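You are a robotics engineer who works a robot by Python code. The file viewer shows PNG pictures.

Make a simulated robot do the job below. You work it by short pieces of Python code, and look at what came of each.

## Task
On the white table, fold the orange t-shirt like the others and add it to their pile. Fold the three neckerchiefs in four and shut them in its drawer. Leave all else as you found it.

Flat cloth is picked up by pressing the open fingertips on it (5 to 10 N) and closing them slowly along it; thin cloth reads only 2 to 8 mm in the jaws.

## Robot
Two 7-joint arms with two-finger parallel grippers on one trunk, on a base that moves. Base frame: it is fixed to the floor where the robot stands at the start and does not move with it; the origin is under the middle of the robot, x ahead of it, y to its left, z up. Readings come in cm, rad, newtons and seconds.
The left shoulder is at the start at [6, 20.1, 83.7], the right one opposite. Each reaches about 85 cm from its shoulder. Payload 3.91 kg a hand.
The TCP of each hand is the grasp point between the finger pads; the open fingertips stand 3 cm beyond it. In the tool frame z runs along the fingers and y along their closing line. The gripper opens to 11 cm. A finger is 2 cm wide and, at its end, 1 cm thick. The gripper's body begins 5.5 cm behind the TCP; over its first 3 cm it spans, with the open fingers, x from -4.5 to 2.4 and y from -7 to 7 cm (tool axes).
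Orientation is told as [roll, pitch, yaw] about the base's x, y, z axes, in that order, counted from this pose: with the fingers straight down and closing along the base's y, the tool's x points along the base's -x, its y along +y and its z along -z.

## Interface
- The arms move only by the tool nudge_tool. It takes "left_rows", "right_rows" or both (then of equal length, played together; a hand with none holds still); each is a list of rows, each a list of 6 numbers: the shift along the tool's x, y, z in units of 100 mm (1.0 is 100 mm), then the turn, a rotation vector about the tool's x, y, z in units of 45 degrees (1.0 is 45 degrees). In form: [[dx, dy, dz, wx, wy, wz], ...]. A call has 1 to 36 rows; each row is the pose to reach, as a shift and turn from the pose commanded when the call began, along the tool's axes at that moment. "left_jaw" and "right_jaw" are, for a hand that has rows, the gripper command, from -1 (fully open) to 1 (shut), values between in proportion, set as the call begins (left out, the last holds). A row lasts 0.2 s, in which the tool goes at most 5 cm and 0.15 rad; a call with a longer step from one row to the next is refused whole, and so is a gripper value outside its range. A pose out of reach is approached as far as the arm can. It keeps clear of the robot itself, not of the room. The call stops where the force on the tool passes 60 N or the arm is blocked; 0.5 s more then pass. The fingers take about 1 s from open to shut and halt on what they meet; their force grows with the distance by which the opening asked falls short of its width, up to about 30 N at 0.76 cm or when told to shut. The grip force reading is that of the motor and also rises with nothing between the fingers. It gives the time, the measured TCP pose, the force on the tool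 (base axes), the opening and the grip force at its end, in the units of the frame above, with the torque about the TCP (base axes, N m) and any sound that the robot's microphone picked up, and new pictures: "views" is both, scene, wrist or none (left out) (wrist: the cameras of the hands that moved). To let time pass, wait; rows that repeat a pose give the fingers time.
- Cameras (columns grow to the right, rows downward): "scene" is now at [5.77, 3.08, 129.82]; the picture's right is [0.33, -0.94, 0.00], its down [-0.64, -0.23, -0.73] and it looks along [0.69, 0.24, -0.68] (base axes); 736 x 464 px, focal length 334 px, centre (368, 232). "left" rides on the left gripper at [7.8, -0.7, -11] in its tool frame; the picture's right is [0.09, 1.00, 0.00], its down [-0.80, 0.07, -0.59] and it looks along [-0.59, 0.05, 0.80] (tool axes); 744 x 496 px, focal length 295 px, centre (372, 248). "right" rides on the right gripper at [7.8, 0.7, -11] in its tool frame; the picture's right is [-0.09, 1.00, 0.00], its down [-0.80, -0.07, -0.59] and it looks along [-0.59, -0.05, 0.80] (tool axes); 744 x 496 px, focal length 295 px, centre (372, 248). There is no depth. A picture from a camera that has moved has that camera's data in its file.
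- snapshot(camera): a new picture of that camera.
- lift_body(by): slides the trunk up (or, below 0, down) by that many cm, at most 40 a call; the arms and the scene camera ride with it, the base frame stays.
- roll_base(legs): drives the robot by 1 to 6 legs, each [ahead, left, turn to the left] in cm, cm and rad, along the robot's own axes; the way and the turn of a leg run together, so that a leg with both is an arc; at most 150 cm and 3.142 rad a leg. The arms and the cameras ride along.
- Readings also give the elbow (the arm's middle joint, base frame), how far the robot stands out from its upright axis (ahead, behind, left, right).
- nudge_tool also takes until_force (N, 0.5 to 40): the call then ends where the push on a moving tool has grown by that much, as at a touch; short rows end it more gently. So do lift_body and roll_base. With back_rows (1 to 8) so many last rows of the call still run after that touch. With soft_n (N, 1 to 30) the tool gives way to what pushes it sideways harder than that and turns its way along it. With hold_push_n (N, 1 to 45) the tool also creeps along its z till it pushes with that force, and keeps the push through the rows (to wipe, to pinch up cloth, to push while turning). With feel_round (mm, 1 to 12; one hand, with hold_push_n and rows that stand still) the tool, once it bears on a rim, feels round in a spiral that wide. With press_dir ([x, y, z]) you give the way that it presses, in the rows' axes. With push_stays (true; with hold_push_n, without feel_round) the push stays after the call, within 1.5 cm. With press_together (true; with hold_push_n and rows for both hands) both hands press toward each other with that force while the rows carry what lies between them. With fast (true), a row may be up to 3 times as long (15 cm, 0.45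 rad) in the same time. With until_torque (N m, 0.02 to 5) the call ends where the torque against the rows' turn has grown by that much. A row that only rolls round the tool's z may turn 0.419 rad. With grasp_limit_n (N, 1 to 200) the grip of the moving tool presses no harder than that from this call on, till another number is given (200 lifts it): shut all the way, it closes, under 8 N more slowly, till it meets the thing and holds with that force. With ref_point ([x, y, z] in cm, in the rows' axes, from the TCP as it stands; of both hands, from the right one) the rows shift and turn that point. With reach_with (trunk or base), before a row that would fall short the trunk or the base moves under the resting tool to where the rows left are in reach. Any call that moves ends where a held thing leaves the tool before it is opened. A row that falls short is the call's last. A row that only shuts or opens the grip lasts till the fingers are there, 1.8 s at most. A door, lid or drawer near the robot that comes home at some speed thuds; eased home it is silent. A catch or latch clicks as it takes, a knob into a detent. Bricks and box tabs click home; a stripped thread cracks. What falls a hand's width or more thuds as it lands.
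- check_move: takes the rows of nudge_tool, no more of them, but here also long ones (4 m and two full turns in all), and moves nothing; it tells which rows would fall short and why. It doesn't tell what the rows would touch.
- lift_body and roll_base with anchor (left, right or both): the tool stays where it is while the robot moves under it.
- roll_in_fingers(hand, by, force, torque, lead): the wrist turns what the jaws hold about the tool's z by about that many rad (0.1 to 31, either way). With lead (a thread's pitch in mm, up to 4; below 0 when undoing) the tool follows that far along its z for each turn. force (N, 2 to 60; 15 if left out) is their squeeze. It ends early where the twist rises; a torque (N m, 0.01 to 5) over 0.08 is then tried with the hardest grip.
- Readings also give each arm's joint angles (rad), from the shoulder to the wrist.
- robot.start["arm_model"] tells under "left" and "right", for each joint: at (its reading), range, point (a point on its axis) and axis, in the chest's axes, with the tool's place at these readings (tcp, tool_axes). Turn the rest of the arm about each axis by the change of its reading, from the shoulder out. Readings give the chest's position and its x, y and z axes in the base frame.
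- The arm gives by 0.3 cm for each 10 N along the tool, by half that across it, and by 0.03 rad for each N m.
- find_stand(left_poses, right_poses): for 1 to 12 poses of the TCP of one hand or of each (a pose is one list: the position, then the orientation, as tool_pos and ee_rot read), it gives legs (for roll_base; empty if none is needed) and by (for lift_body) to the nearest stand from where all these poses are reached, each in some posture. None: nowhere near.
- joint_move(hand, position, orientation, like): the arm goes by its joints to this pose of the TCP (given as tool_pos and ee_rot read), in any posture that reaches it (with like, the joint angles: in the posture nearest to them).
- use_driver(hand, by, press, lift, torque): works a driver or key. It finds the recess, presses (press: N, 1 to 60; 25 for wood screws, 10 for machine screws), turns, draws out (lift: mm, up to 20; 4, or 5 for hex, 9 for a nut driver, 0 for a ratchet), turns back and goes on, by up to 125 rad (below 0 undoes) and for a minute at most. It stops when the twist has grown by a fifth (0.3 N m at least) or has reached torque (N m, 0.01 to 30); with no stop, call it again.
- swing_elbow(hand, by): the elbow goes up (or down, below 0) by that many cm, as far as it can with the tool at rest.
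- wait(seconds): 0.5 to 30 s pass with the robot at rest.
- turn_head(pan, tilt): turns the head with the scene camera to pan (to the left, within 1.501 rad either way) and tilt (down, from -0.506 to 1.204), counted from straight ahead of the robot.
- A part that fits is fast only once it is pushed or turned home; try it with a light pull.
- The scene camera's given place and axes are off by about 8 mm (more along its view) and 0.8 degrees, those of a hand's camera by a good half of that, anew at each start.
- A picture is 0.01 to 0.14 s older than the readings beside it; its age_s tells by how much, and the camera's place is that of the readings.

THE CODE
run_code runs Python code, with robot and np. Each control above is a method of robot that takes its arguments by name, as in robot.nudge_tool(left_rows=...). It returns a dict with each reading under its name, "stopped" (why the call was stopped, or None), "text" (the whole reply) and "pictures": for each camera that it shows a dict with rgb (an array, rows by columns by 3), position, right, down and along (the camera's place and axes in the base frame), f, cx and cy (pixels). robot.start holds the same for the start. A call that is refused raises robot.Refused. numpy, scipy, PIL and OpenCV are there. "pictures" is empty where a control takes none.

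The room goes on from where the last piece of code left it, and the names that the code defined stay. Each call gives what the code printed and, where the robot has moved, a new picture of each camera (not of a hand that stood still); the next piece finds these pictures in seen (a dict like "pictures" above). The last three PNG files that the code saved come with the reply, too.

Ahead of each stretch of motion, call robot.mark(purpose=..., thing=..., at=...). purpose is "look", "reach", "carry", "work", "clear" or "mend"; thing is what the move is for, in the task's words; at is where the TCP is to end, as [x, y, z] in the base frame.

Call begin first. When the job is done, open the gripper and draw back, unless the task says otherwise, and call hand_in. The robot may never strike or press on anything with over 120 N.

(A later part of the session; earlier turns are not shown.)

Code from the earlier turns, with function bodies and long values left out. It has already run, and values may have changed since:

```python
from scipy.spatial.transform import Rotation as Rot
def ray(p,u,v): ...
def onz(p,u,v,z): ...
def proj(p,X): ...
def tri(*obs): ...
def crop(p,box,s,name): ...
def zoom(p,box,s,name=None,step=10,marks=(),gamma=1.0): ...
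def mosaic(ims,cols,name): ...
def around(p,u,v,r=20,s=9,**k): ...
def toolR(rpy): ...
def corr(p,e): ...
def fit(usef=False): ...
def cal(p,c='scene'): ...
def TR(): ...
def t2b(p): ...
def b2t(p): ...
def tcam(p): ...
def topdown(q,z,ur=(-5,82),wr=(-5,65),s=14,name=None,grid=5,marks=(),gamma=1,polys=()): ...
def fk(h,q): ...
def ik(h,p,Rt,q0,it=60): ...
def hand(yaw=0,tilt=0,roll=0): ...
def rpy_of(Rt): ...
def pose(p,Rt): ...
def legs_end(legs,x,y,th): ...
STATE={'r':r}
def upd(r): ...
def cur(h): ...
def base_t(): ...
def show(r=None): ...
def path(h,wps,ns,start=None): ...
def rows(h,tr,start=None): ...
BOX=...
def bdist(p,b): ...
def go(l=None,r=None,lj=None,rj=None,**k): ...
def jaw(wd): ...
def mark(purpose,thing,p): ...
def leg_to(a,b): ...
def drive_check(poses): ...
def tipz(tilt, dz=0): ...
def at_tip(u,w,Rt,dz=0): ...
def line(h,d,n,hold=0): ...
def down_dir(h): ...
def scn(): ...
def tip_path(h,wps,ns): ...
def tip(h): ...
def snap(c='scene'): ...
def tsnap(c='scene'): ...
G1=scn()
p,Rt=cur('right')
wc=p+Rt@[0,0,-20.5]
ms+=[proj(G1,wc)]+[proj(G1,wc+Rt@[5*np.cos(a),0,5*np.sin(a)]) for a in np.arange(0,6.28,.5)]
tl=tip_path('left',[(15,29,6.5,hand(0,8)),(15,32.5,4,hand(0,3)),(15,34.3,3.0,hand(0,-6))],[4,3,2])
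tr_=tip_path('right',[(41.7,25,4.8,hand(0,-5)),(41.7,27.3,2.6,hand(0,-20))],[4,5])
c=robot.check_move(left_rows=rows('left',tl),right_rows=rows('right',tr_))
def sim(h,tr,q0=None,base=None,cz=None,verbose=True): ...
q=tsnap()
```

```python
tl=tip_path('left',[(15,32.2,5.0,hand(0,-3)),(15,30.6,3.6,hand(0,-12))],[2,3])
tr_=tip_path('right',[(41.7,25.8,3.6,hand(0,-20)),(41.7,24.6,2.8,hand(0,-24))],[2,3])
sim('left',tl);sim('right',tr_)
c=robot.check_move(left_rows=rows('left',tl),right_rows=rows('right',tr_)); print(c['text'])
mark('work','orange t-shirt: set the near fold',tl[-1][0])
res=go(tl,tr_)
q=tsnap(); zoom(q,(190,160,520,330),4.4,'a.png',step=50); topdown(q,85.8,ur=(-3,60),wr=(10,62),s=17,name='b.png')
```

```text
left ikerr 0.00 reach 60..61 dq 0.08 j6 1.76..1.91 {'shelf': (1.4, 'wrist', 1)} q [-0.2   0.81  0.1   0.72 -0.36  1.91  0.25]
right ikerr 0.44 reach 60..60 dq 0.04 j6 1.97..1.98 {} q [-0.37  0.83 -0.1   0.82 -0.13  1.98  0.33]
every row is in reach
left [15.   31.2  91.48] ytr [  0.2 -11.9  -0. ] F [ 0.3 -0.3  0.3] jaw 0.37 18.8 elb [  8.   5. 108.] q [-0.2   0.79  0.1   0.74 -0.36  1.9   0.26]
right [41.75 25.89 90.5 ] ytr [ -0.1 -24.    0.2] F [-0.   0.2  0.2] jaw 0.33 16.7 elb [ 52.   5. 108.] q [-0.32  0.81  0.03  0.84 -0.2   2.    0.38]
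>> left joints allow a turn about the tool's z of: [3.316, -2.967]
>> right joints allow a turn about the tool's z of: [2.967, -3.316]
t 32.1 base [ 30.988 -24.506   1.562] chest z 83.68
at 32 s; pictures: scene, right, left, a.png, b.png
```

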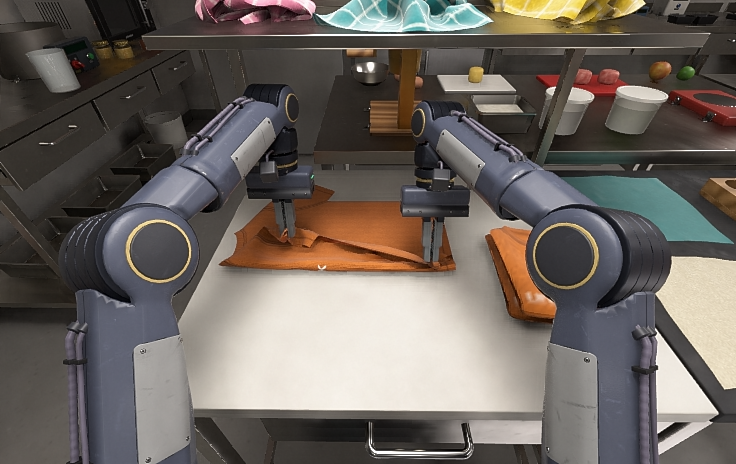

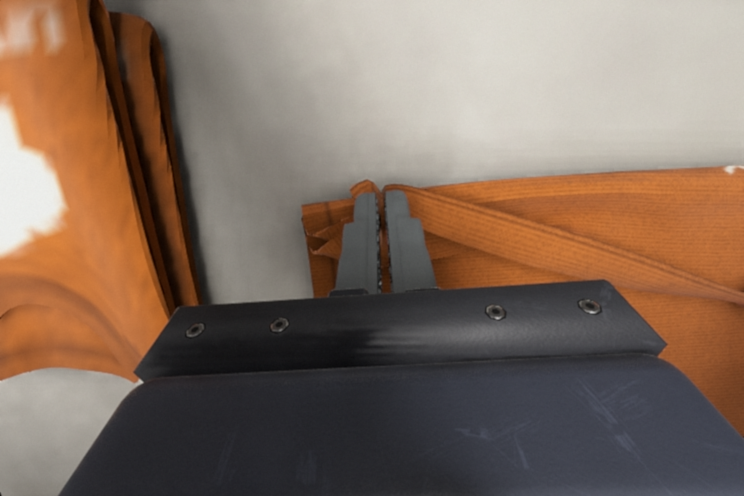

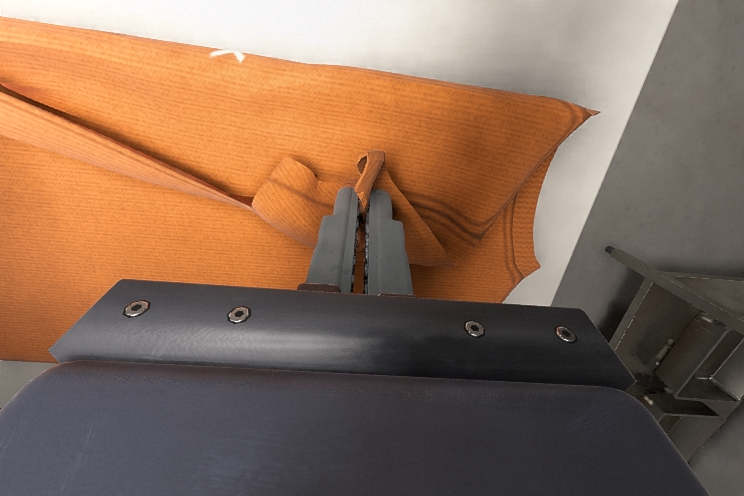

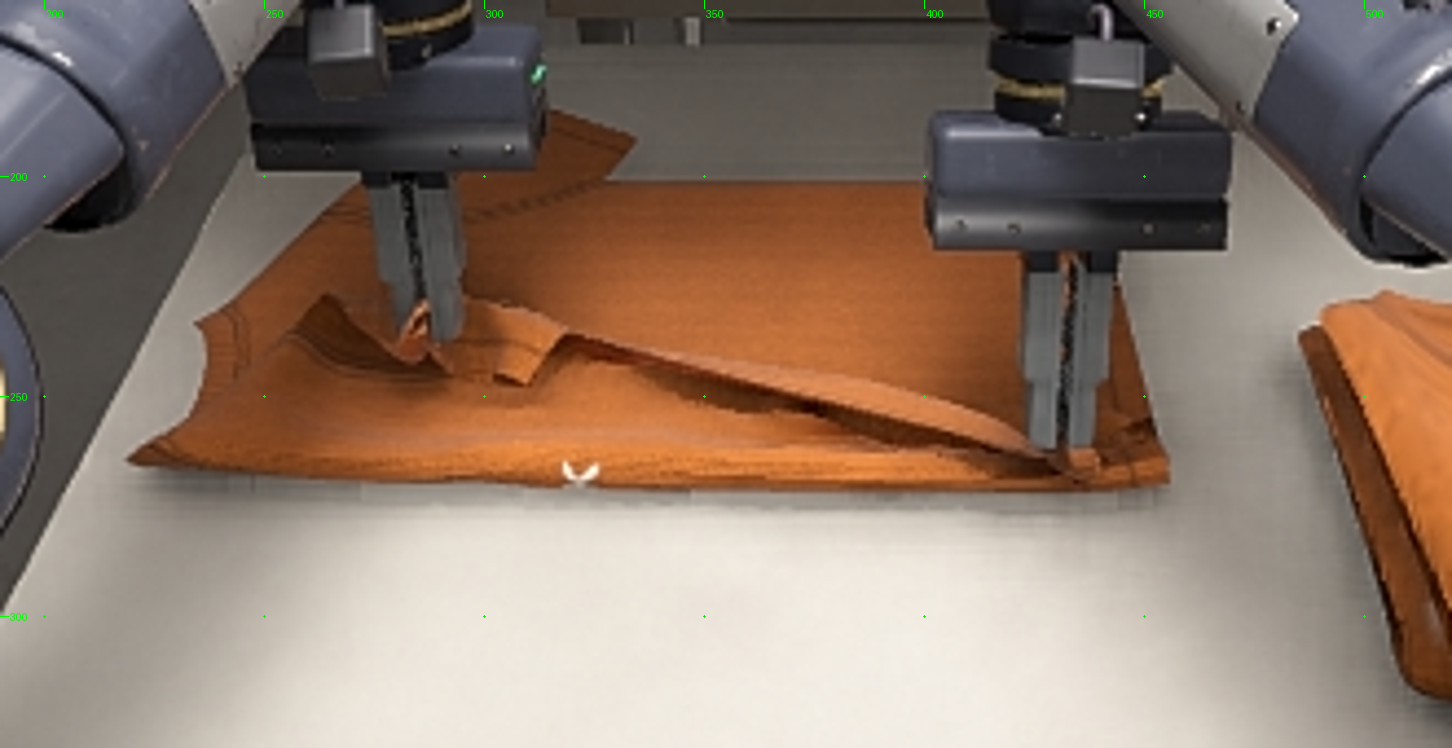

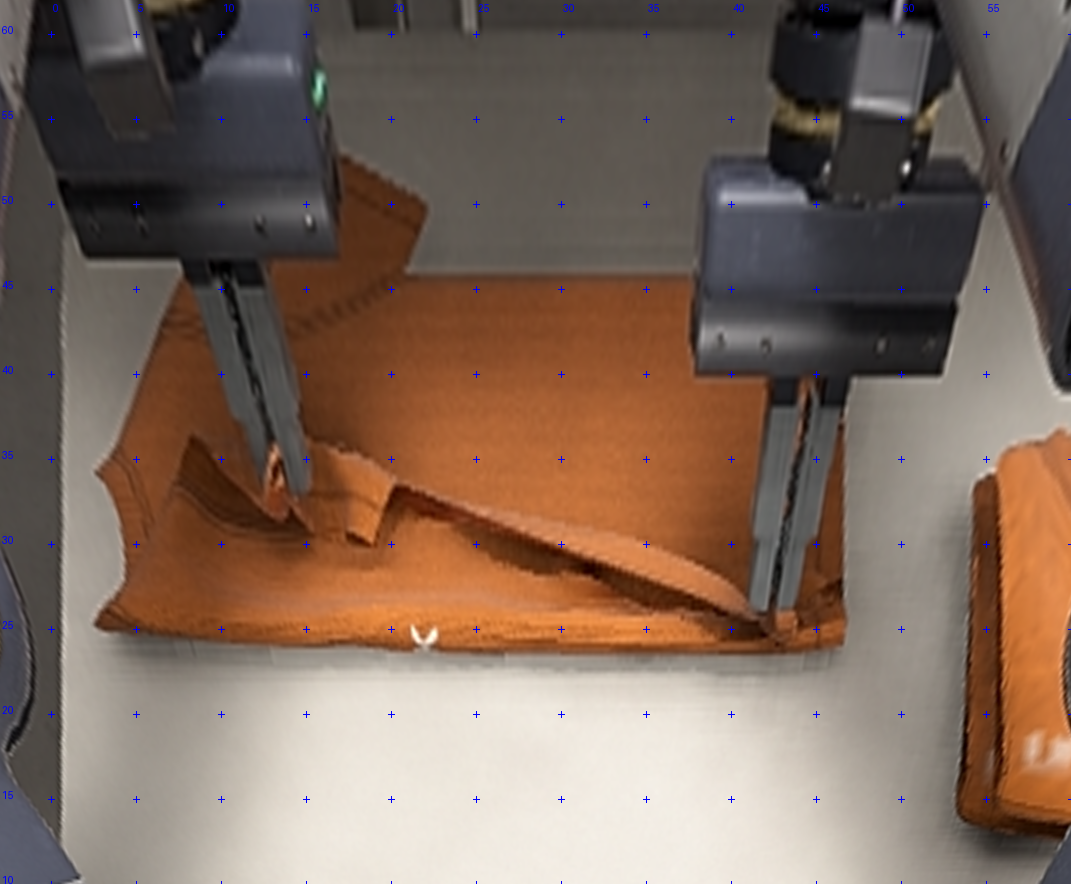

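```python
tl=tip_path('left',[(15,26,8.5,hand(0,0)),(15,21,11,hand(0,4)),(15,26,7.5,hand(0,-3)),(15,30.8,3.4,hand(0,-13))],[3,3,3,4])
tr_=tip_path('right',[(41.7,22.5,5,hand(0,-18)),(41.7,20.3,5.6,hand(0,-12)),(41.7,22,4.2,hand(0,-18)),(41.7,24,2.7,hand(0,-24))],[3,3,3,4])
sim('left',tl);sim('right',tr_)
c=robot.check_move(left_rows=rows('left',tl),right_rows=rows('right',tr_)); print(c['text'])
mark('mend','orange t-shirt: set the near fold',tl[-1][0])
res=go(tl,tr_)
q=tsnap(); zoom(q,(190,160,520,330),4.4,'a.png',step=50); topdown(q,85.8,ur=(-3,60),wr=(10,62),s=17,name='b.png')
```

```text
left ikerr 0.00 reach 52..61 dq 0.12 j6 1.65..1.93 {'shelf': (0.6, 'wrist', 1)} q [-0.2   0.83  0.09  0.68 -0.35  1.93  0.24]
right ikerr 0.14 reach 54..59 dq 0.07 j6 1.77..1.98 {'shelf': (3.1, 'wrist', 2)} q [-0.33  0.8   0.01  0.87 -0.19  1.98  0.37]
every row is in reach
left [14.96 31.39 91.31] ytr [ -0.3 -12.8   0. ] F [ 0.1 -0.4  0.4] jaw 0.37 18.7 elb [  8.   6. 107.] q [-0.2   0.81  0.08  0.71 -0.35  1.92  0.24]
right [41.65 25.14 90.33] ytr [ -0.2 -23.9  -0.1] F [-0.   0.4  0.2] jaw 0.33 16.6 elb [ 53.   4. 109.] q [-0.33  0.78  0.02  0.9  -0.19  1.97  0.39]
>> left joints allow a turn about the tool's z of: [3.316, -2.967]
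>> right joints allow a turn about the tool's z of: [2.967, -3.491]
t 35.4 base [ 30.983 -24.515   1.562] chest z 83.68
at 35 s; pictures: scene, right, a.png, b.png
```

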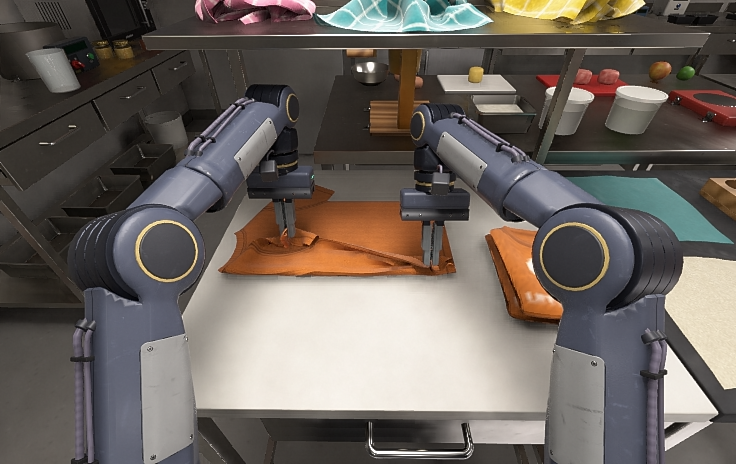

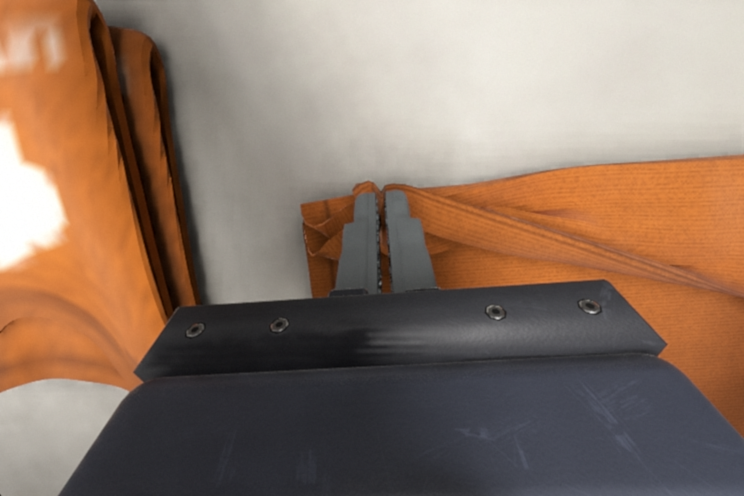

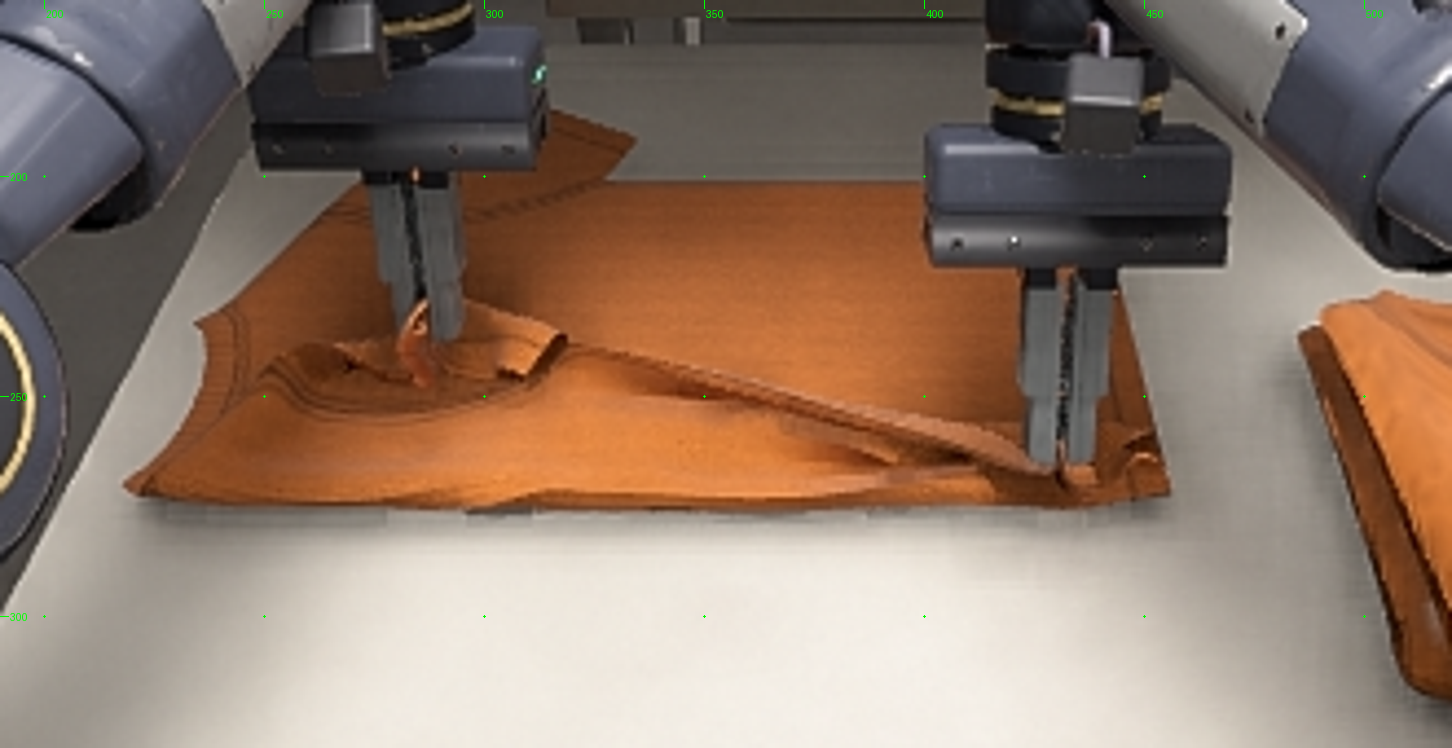

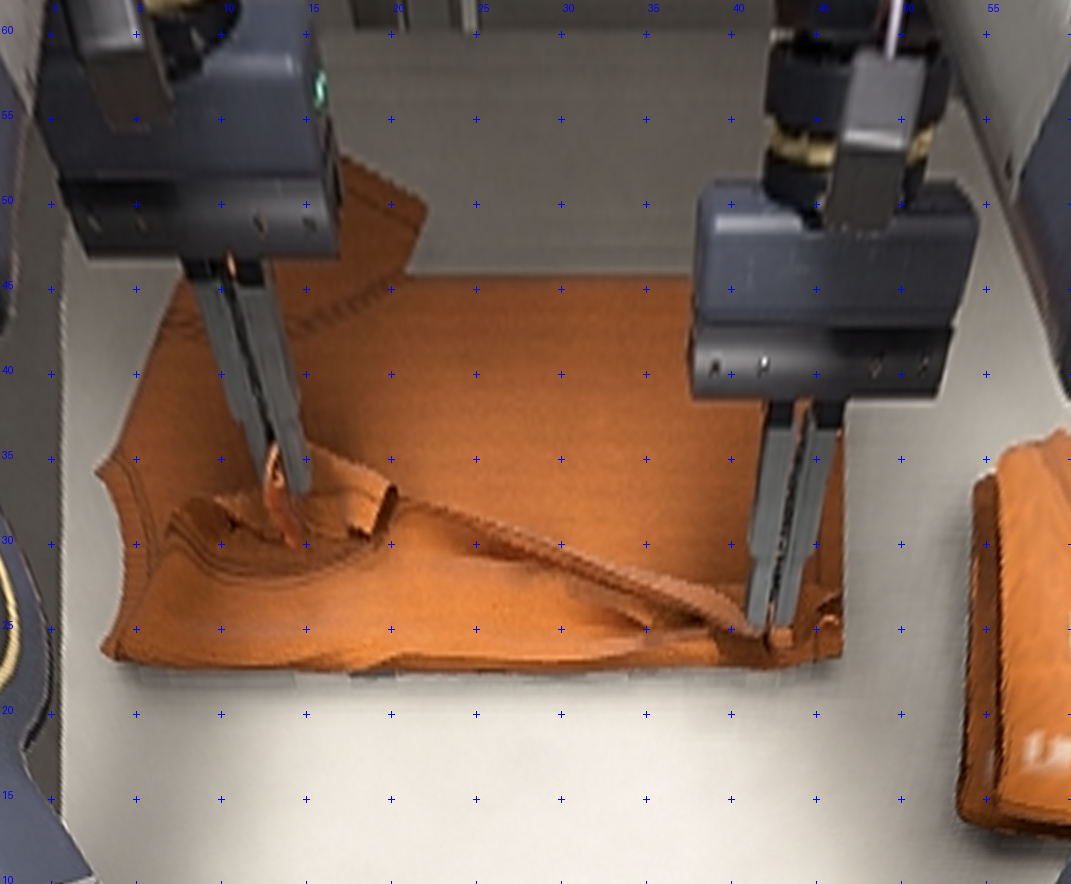

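```python
tl=tip_path('left',[(15,31.2,3.4,hand(0,-13)),(15,37,3.4,hand(0,3)),(15,41,4.5,hand(0,16))],[1,3,2])
tr_=tip_path('right',[(41.7,24.4,2.6,hand(0,-24)),(42.8,30,2.4,hand(0,-10)),(43.5,34,4.5,hand(0,4))],[1,3,2])
sim('left',tl);sim('right',tr_)
c=robot.check_move(left_rows=rows('left',tl),right_rows=rows('right',tr_)); print(c['text'])
mark('clear','orange t-shirt: let go of the near side',tl[-1][0])
res=go(tl,tr_,lj=jaw(4.5),rj=jaw(4.5))
q=tsnap(); zoom(q,(190,160,520,330),4.4,'a.png',step=50); topdown(q,85.8,ur=(-3,60),wr=(10,62),s=17,name='b.png')
```

```text
left ikerr 0.00 reach 60..62 dq 0.13 j6 1.42..1.95 {'shelf': (2.8, 'wrist', 5)} q [-0.22  0.77  0.07  0.77 -0.45  1.42  0.24]
right ikerr 0.29 reach 59..60 dq 0.11 j6 1.60..1.98 {'shelf': (1.9, 'wrist', 5)} q [-0.35  0.75 -0.04  0.84 -0.32  1.6   0.29]
every row is in reach
left [15.04 40.24 92.26] ytr [ 0.2 15.8  0.2] F [ 0.  -0.1  0.1] jaw 4.44 0.1 elb [  8.   4. 108.] q [-0.22  0.76  0.06  0.78 -0.45  1.42  0.25]
right [43.54 33.89 92.46] ytr [0.3 3.8 0.1] F [0.3 0.3 0.1] jaw 4.44 0.0 elb [ 53.   3. 110.] q [-0.34  0.74 -0.01  0.84 -0.34  1.61  0.3 ]
>> left joints allow a turn about the tool's z of: [3.316, -2.967]
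>> right joints allow a turn about the tool's z of: [2.967, -3.491]
t 37.5 base [ 30.988 -24.506   1.562] chest z 83.68
at 37 s; pictures: scene, right, left, a.png, b.png
```

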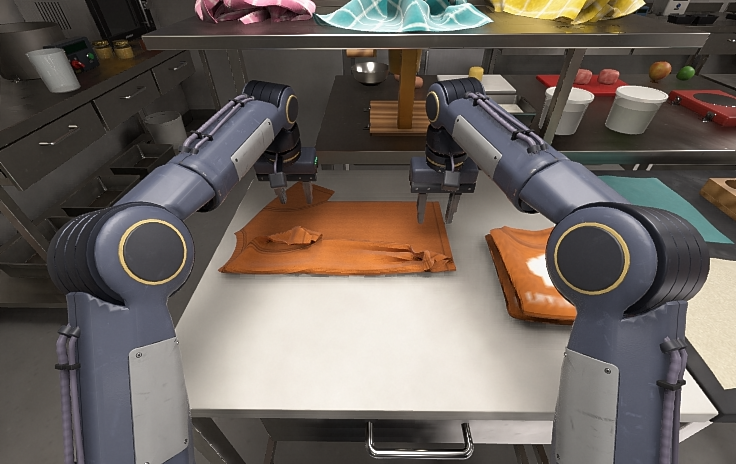

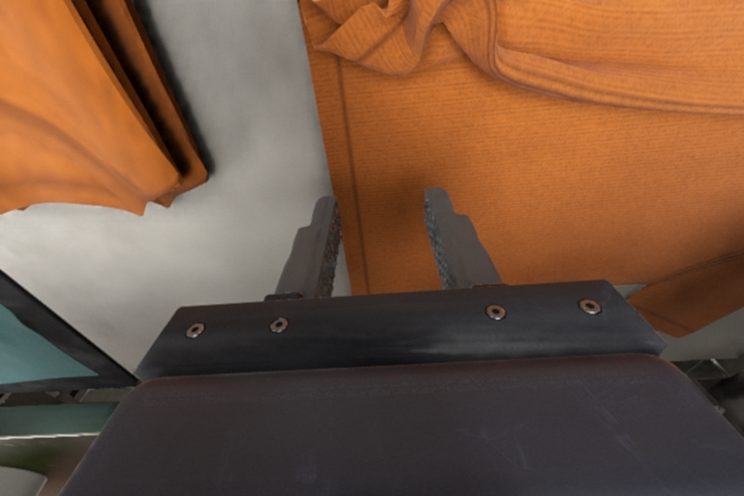

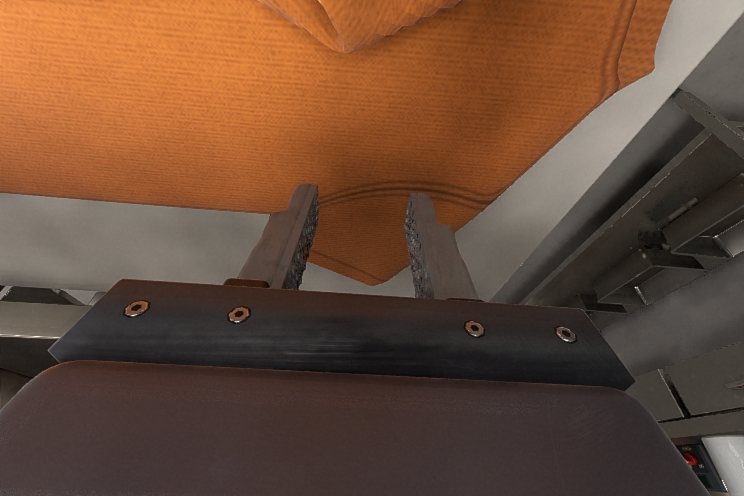

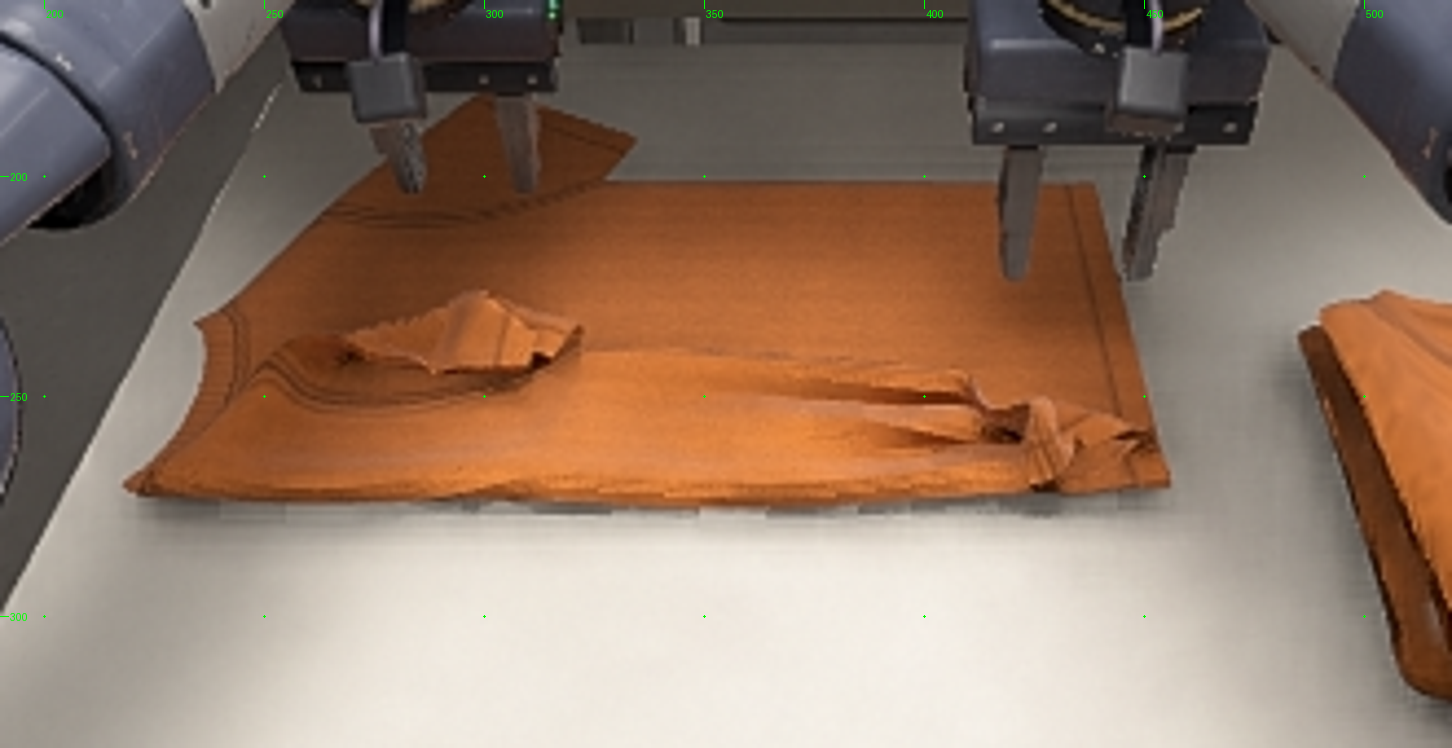

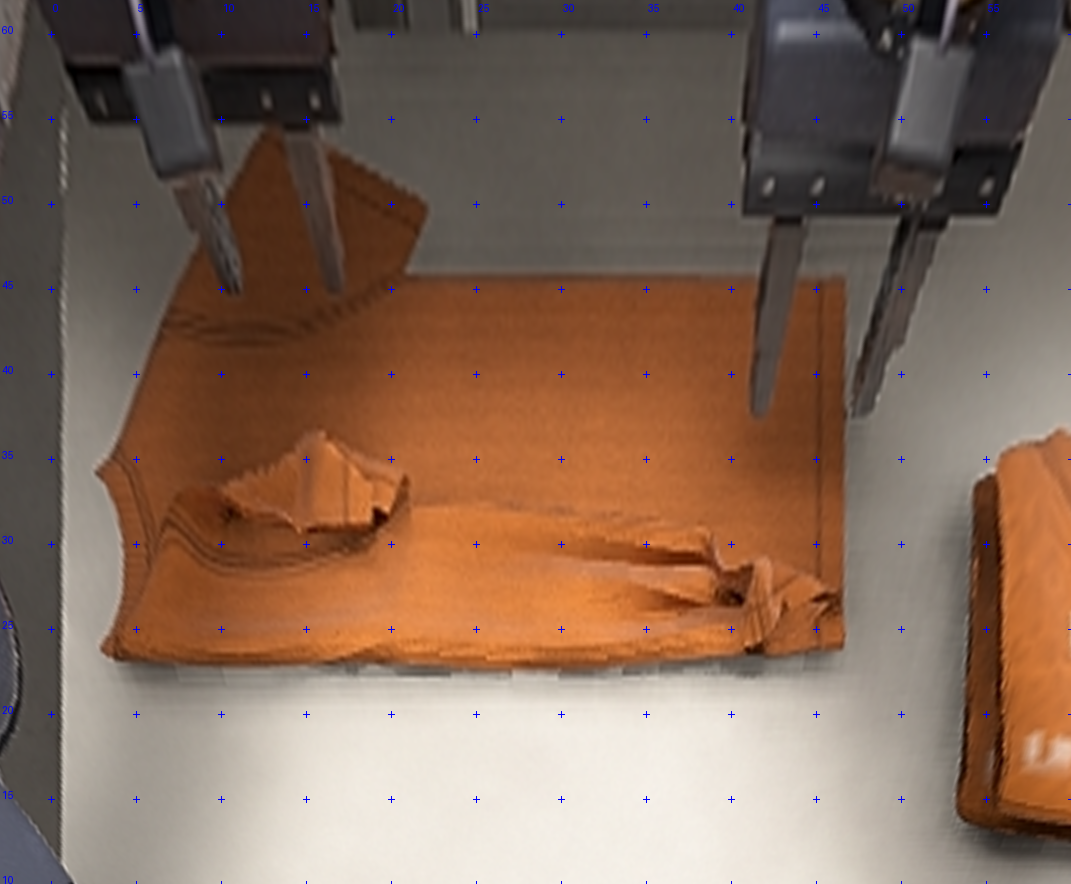

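```python
tl=tip_path('left',[(14.5,33,4.8,hand(0,8)),(14,26.5,3.2,hand(0,0)),(14,26,1.3,hand(0,0))],[3,3,2])
tr_=tip_path('right',[(38,29.5,4.8,hand(0,2)),(32.5,26.2,3.2,hand(0,0)),(32.3,26,1.3,hand(0,0))],[3,3,2])
sim('left',tl);sim('right',tr_)
mark('reach','orange t-shirt',tl[-1][0])
res=go(tl,tr_,lj=jaw(9.5),rj=jaw(9.5))
for n,uv in dict(nl=(523,313),nr=(637,314),fl=(490,231),c1=(504.5,226),c2=(554.5,226.5),fr=(575,232),nm=(585,317)).items(): print(n,[onz(G1,*uv,z).round(1) for z in(88.5,89.5)])
```

```text
left ikerr 0.00 reach 52..59 dq 0.09 j6 1.44..1.53 {'shelf': (2.1, 'wrist', 1)} q [-0.21  0.48  0.07  1.31 -0.37  1.46  0.34]
right ikerr 0.00 reach 55..59 dq 0.05 j6 1.51..1.61 {'shelf': (1.9, 'wrist', 0)} q [-0.53  0.71  0.02  1.11 -0.31  1.51  0.59]
left [13.93 25.93 89.22] ytr [-0.2  0.1 -0.1] F [-0.2 -0.1  0.2] jaw 9.51 0.1 elb [  4.  -4. 113.] q [-0.19  0.46  0.09  1.32 -0.38  1.46  0.34]
right [32.24 25.96 89.22] ytr [-0.3  0.4 -0.2] F [-0.2  0.2  0.6] jaw 9.43 0.1 elb [ 50.  -0. 112.] q [-0.55  0.7   0.01  1.13 -0.31  1.5   0.61]
>> left joints allow a turn about the tool's z of: [3.665, -3.665]
>> right joints allow a turn about the tool's z of: [3.142, -3.84]
t 39.6 base [ 30.988 -24.506   1.562] chest z 83.65
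nl [array([54.1, 12.6, 88.5]), array([53.6, 11.8, 89.5])]
nr [array([71.2, 12.5, 88.5]), array([70.3, 11.7, 89.5])]
fl [array([54.3, 31.9, 88.5]), array([53.8, 30.7, 89.5])]
c1 [array([57.6, 33.4, 88.5]), array([57. , 32.2, 89.5])]
c2 [array([67.4, 33.3, 88.5]), array([66.6, 32.1, 89.5])]
fr [array([70.7, 31.6, 88.5]), array([69.8, 30.4, 89.5])]
nm [array([63.1, 11.9, 88.5]), array([62.4, 11.2, 89.5])]
at 40 s; pictures: scene, right, left
```

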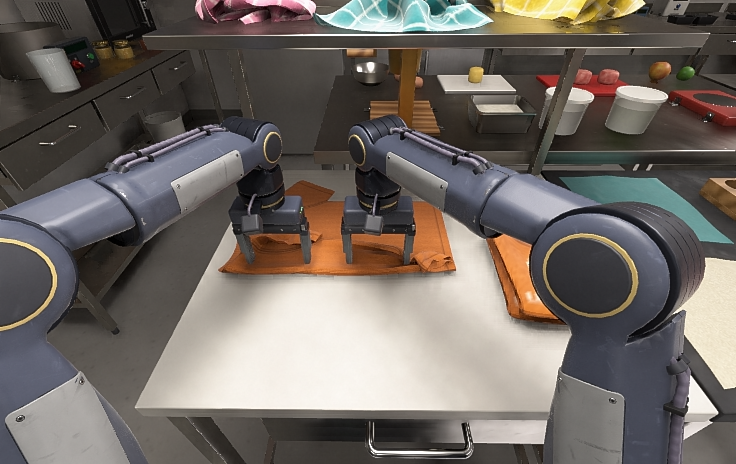

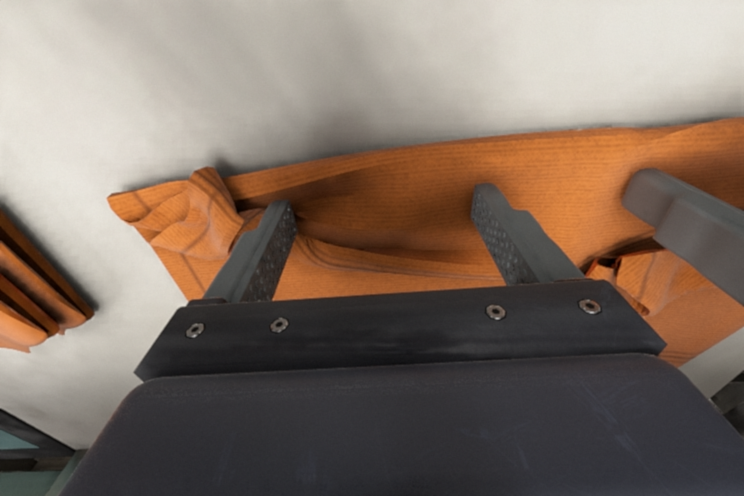

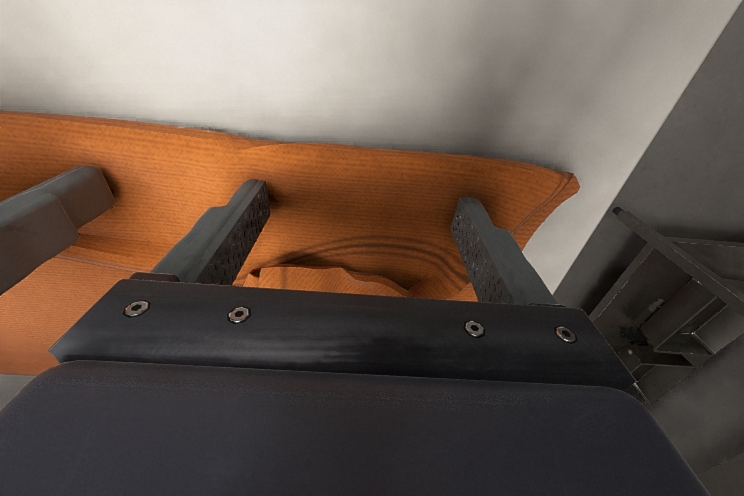

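```python
def ease(n): 
    t=np.arange(1,n+1)/n; return t*t*(3-2*t)
def slide(h,d,n,pre=4,dz=-.6):
    p,Rt=cur(h); p=p+[0,0,dz]
    return [(p,Rt)]*pre+[(p+np.array(d,float)*k,Rt) for k in ease(n)]
tl=slide('left',[0.5,-16,0],11);tr_=slide('right',[0.5,-16,0],11)
sim('left',tl);sim('right',tr_)
mark('work','orange t-shirt: slide it into reach',tl[-1][0])
res=go(tl,tr_,hold_push_n=4)
q=tsnap(); topdown(q,85.6,ur=(-3,60),wr=(-2,50),s=17,name='b.png')
```

```text
left ikerr 0.00 reach 38..51 dq 0.08 j6 1.36..1.45 {} q [-0.25  0.05  0.14  1.89 -0.33  1.36  0.5 ]
right ikerr 0.00 reach 43..55 dq 0.08 j6 1.34..1.48 {} q [-0.7   0.34  0.06  1.72 -0.29  1.34  0.85]
left [14.51 10.02 88.53] ytr [-0.2  0.3 -0.1] F [0.2 0.9 3. ] jaw 9.51 0.2 elb [ -0. -17. 116.] q [-0.26  0.04  0.14  1.89 -0.34  1.36  0.5 ]
right [32.8   9.98 88.65] ytr [-0.1  0.2 -0.3] F [0.2 1.2 4.1] jaw 9.47 0.1 elb [ 56. -10. 116.] q [-0.7   0.34  0.06  1.72 -0.28  1.35  0.86]
>> left joints allow a turn about the tool's z of: [3.491, -2.443]
>> right joints allow a turn about the tool's z of: [2.269, -4.538]
t 43.0 base [ 30.988 -24.506   1.562] chest z 83.66
at 43 s; pictures: scene, right, left, b.png
```

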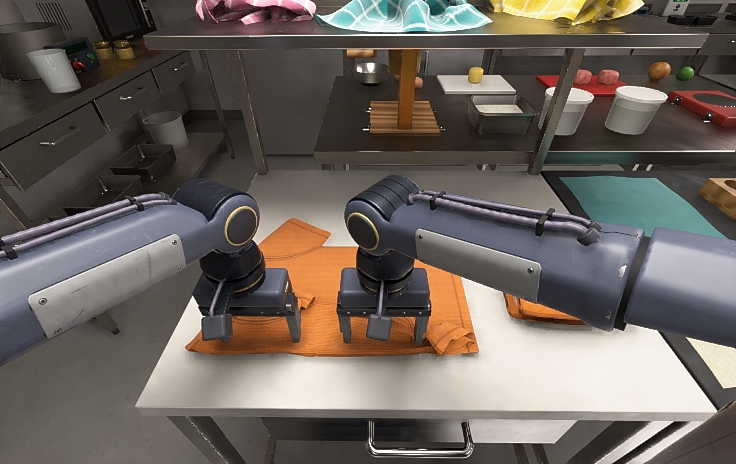

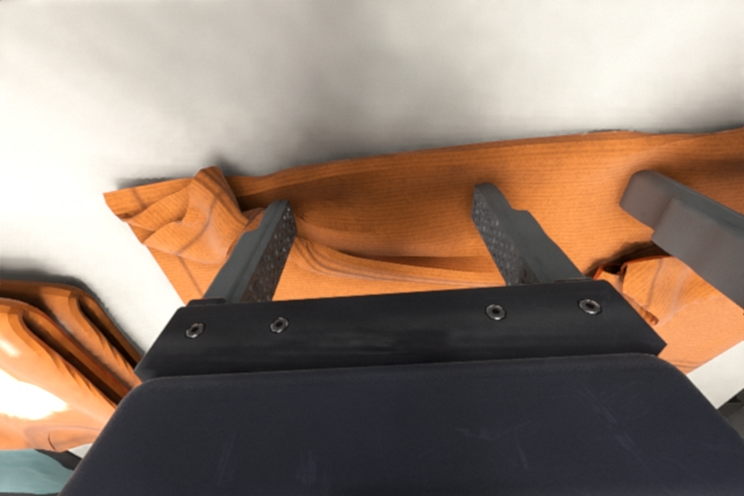

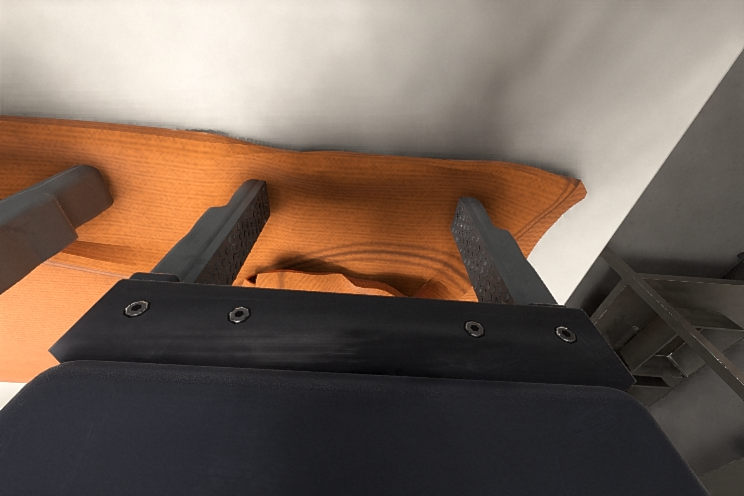

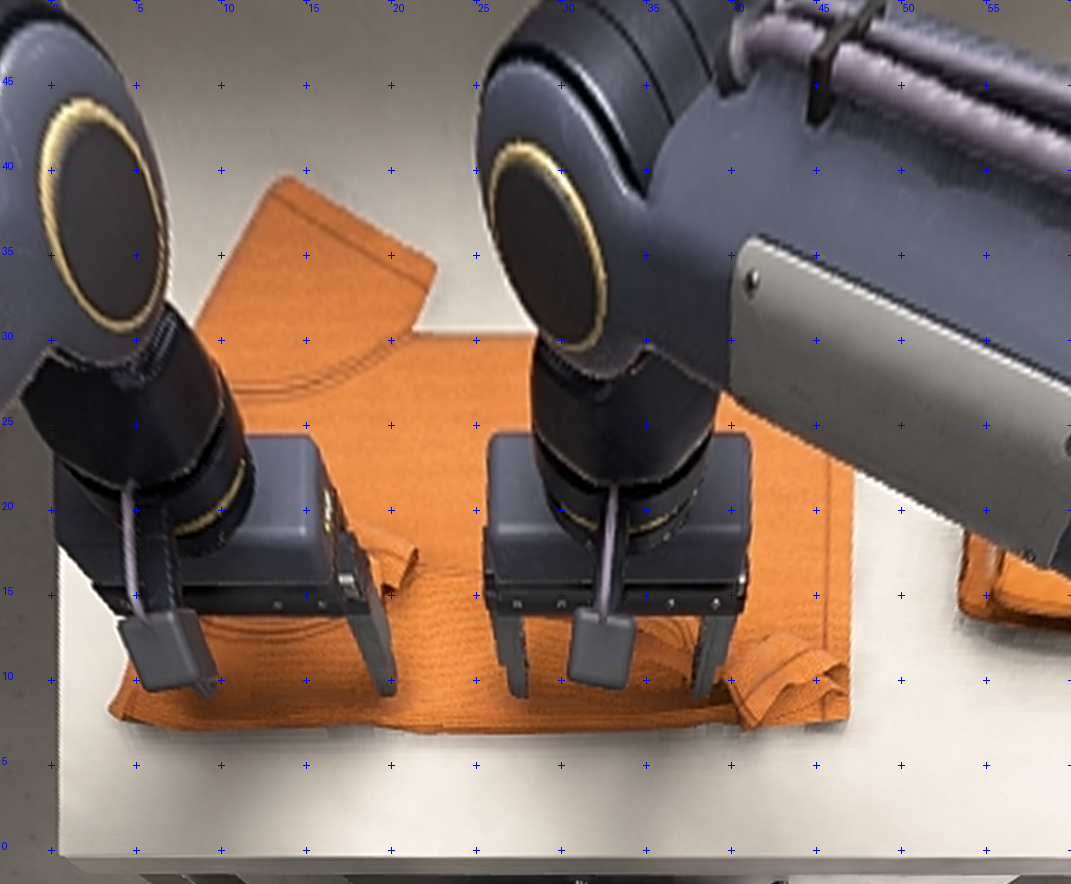

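```python
H1=scn(); H1R=tcam(cal(seen['right'],'right'))
zoom(H1,(410,300,495,365),13,'a.png',step=10); zoom(H1R,(90,150,300,290),6,'b.png',step=20)
print(tri((H1,443,356),(H1R,211,167)))
```

```text
(array([41.726,  7.472, 84.639]), [array([-0.3,  0.7]), array([-0.6,  1.8])])
at 43 s; pictures: a.png, b.png
```

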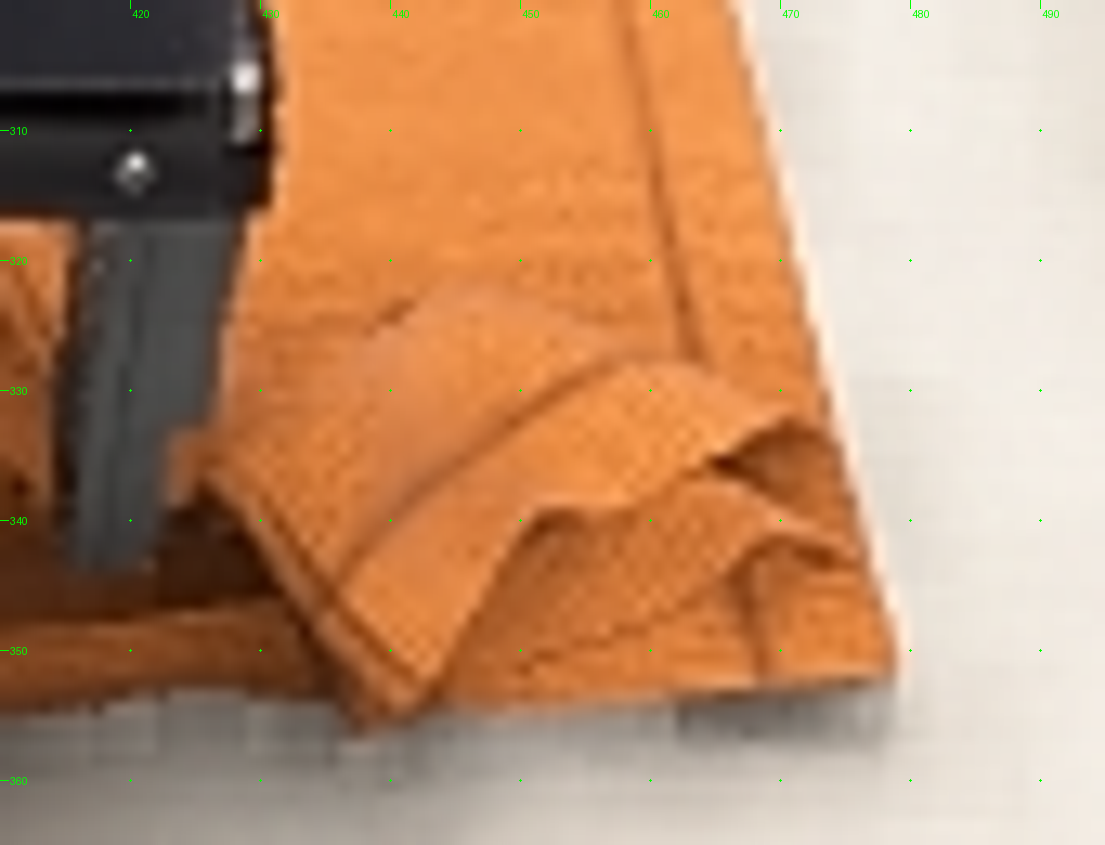

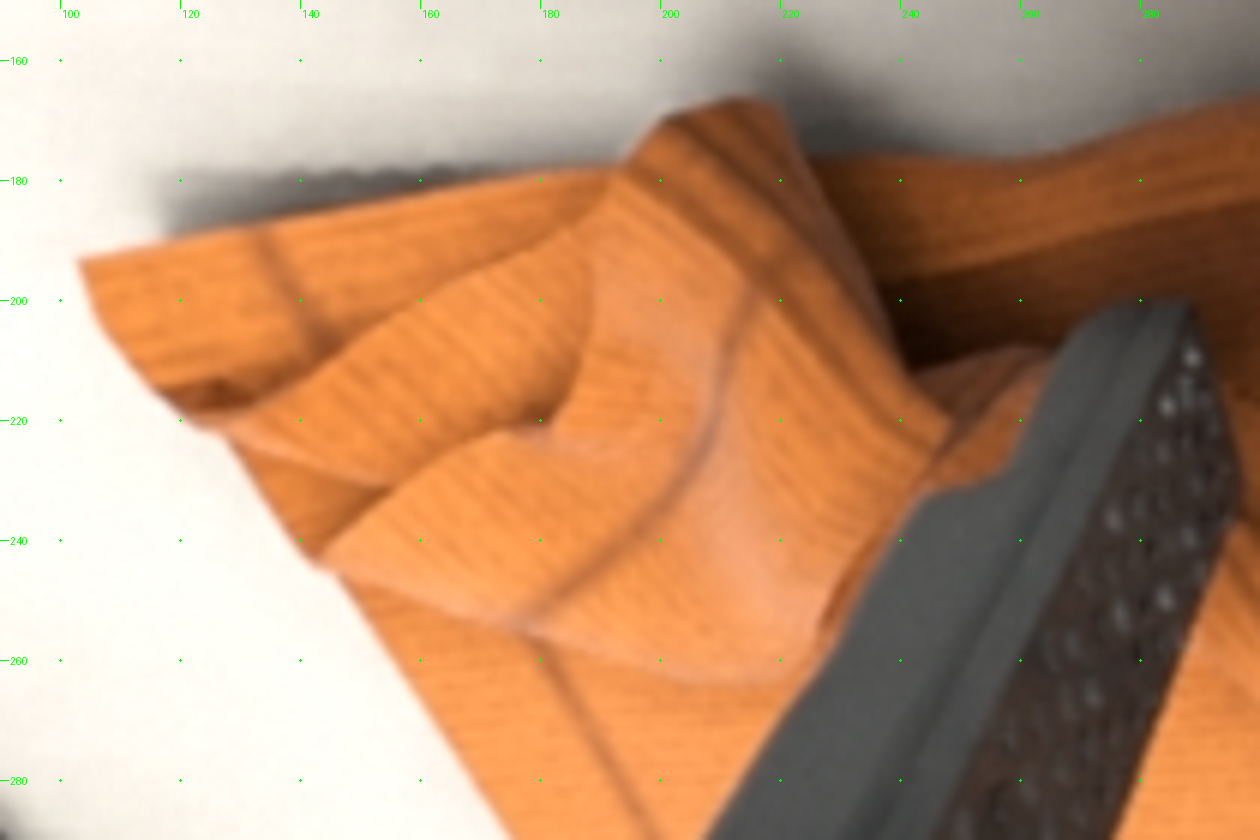

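```python
def Ru(a): return Rot.from_euler('x',np.radians(a)).as_matrix()   # + : fingers point to +w
def Rw(a): return Rot.from_euler('y',-np.radians(a)).as_matrix()  # + : fingers point to +u
mark('clear','orange t-shirt',cur('right')[0]+[1,-1,2.6])
res=go(line('left',[0,0.5,2.8],2),line('right',[1,-1,2.6],2))
QL=hand(-115); QR=Ru(-4)@hand(90)
tr_=tip_path('right',[(38.8,4.8,3.2,hand(-15)),(39.8,4.6,1.45,hand(-22)),(41.2,7.8,1.3,hand(-22)),(43,11.8,1.0,hand(-22)),(45.3,17,0.95,hand(-22))],[3,2,2,2,3])
tl=tip_path('left',[(14,20,6,hand(-45)),(15.5,30,5,hand(-95))],[6,6])
sim('left',tl);sim('right',tr_)
mark('mend','orange t-shirt: brush the hem corner flat',tr_[-1][0])
res=go(tl,tr_,lj=jaw(3.3),rj=jaw(3.2))
q=tsnap(); topdown(q,85.6,ur=(-3,60),wr=(-2,50),s=17,name='b.png')
```

```text
left [14.49 10.45 91.21] ytr [-0.2  0.1 -0.2] F [-0.2 -0.5  0.3] jaw 9.51 0.1 elb [ -0. -17. 116.] q [-0.27  0.04  0.15  1.8  -0.33  1.45  0.49]
right [33.83  8.98 91.2 ] ytr [-0.2 -0.   0. ] F [-0.2  0.5  0.4] jaw 9.47 0.2 elb [ 57. -12. 116.] q [-0.71  0.28  0.07  1.7  -0.27  1.42  0.85]
>> left joints allow a turn about the tool's z of: [3.491, -2.443]
>> right joints allow a turn about the tool's z of: [2.269, -4.014]
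t 43.8 base [ 30.983 -24.515   1.562] chest z 83.66
left ikerr 0.00 reach 42..57 dq 0.15 j6 1.47..1.67 {'shelf': (1.9, 'wrist', 11)} q [-0.13  0.62  0.29  1.   -0.49  1.67 -1.28]
right ikerr 0.00 reach 37..44 dq 0.08 j6 1.36..1.43 {} q [-0.49  0.28 -0.12  1.64 -0.3   1.37  0.82]
left [15.49 30.06 92.89] ytr [-95.   -0.   -0.4] F [-0.  -0.1  0.1] jaw 3.29 0.0 elb [  4.   1. 110.] q [-0.13  0.62  0.29  1.   -0.49  1.68 -1.29]
right [45.31 17.03 88.87] ytr [-21.7   0.1   0.1] F [-0.2 -0.1  0.7] jaw 3.15 0.2 elb [ 59. -11. 116.] q [-0.48  0.27 -0.11  1.65 -0.3   1.36  0.83]
>> left joints allow a turn about the tool's z of: [1.92, -4.538]
>> right joints allow a turn about the tool's z of: [2.269, -4.014]
t 46.7 base [ 30.983 -24.515   1.562] chest z 83.65
at 47 s; pictures: scene, right, left, b.png
```

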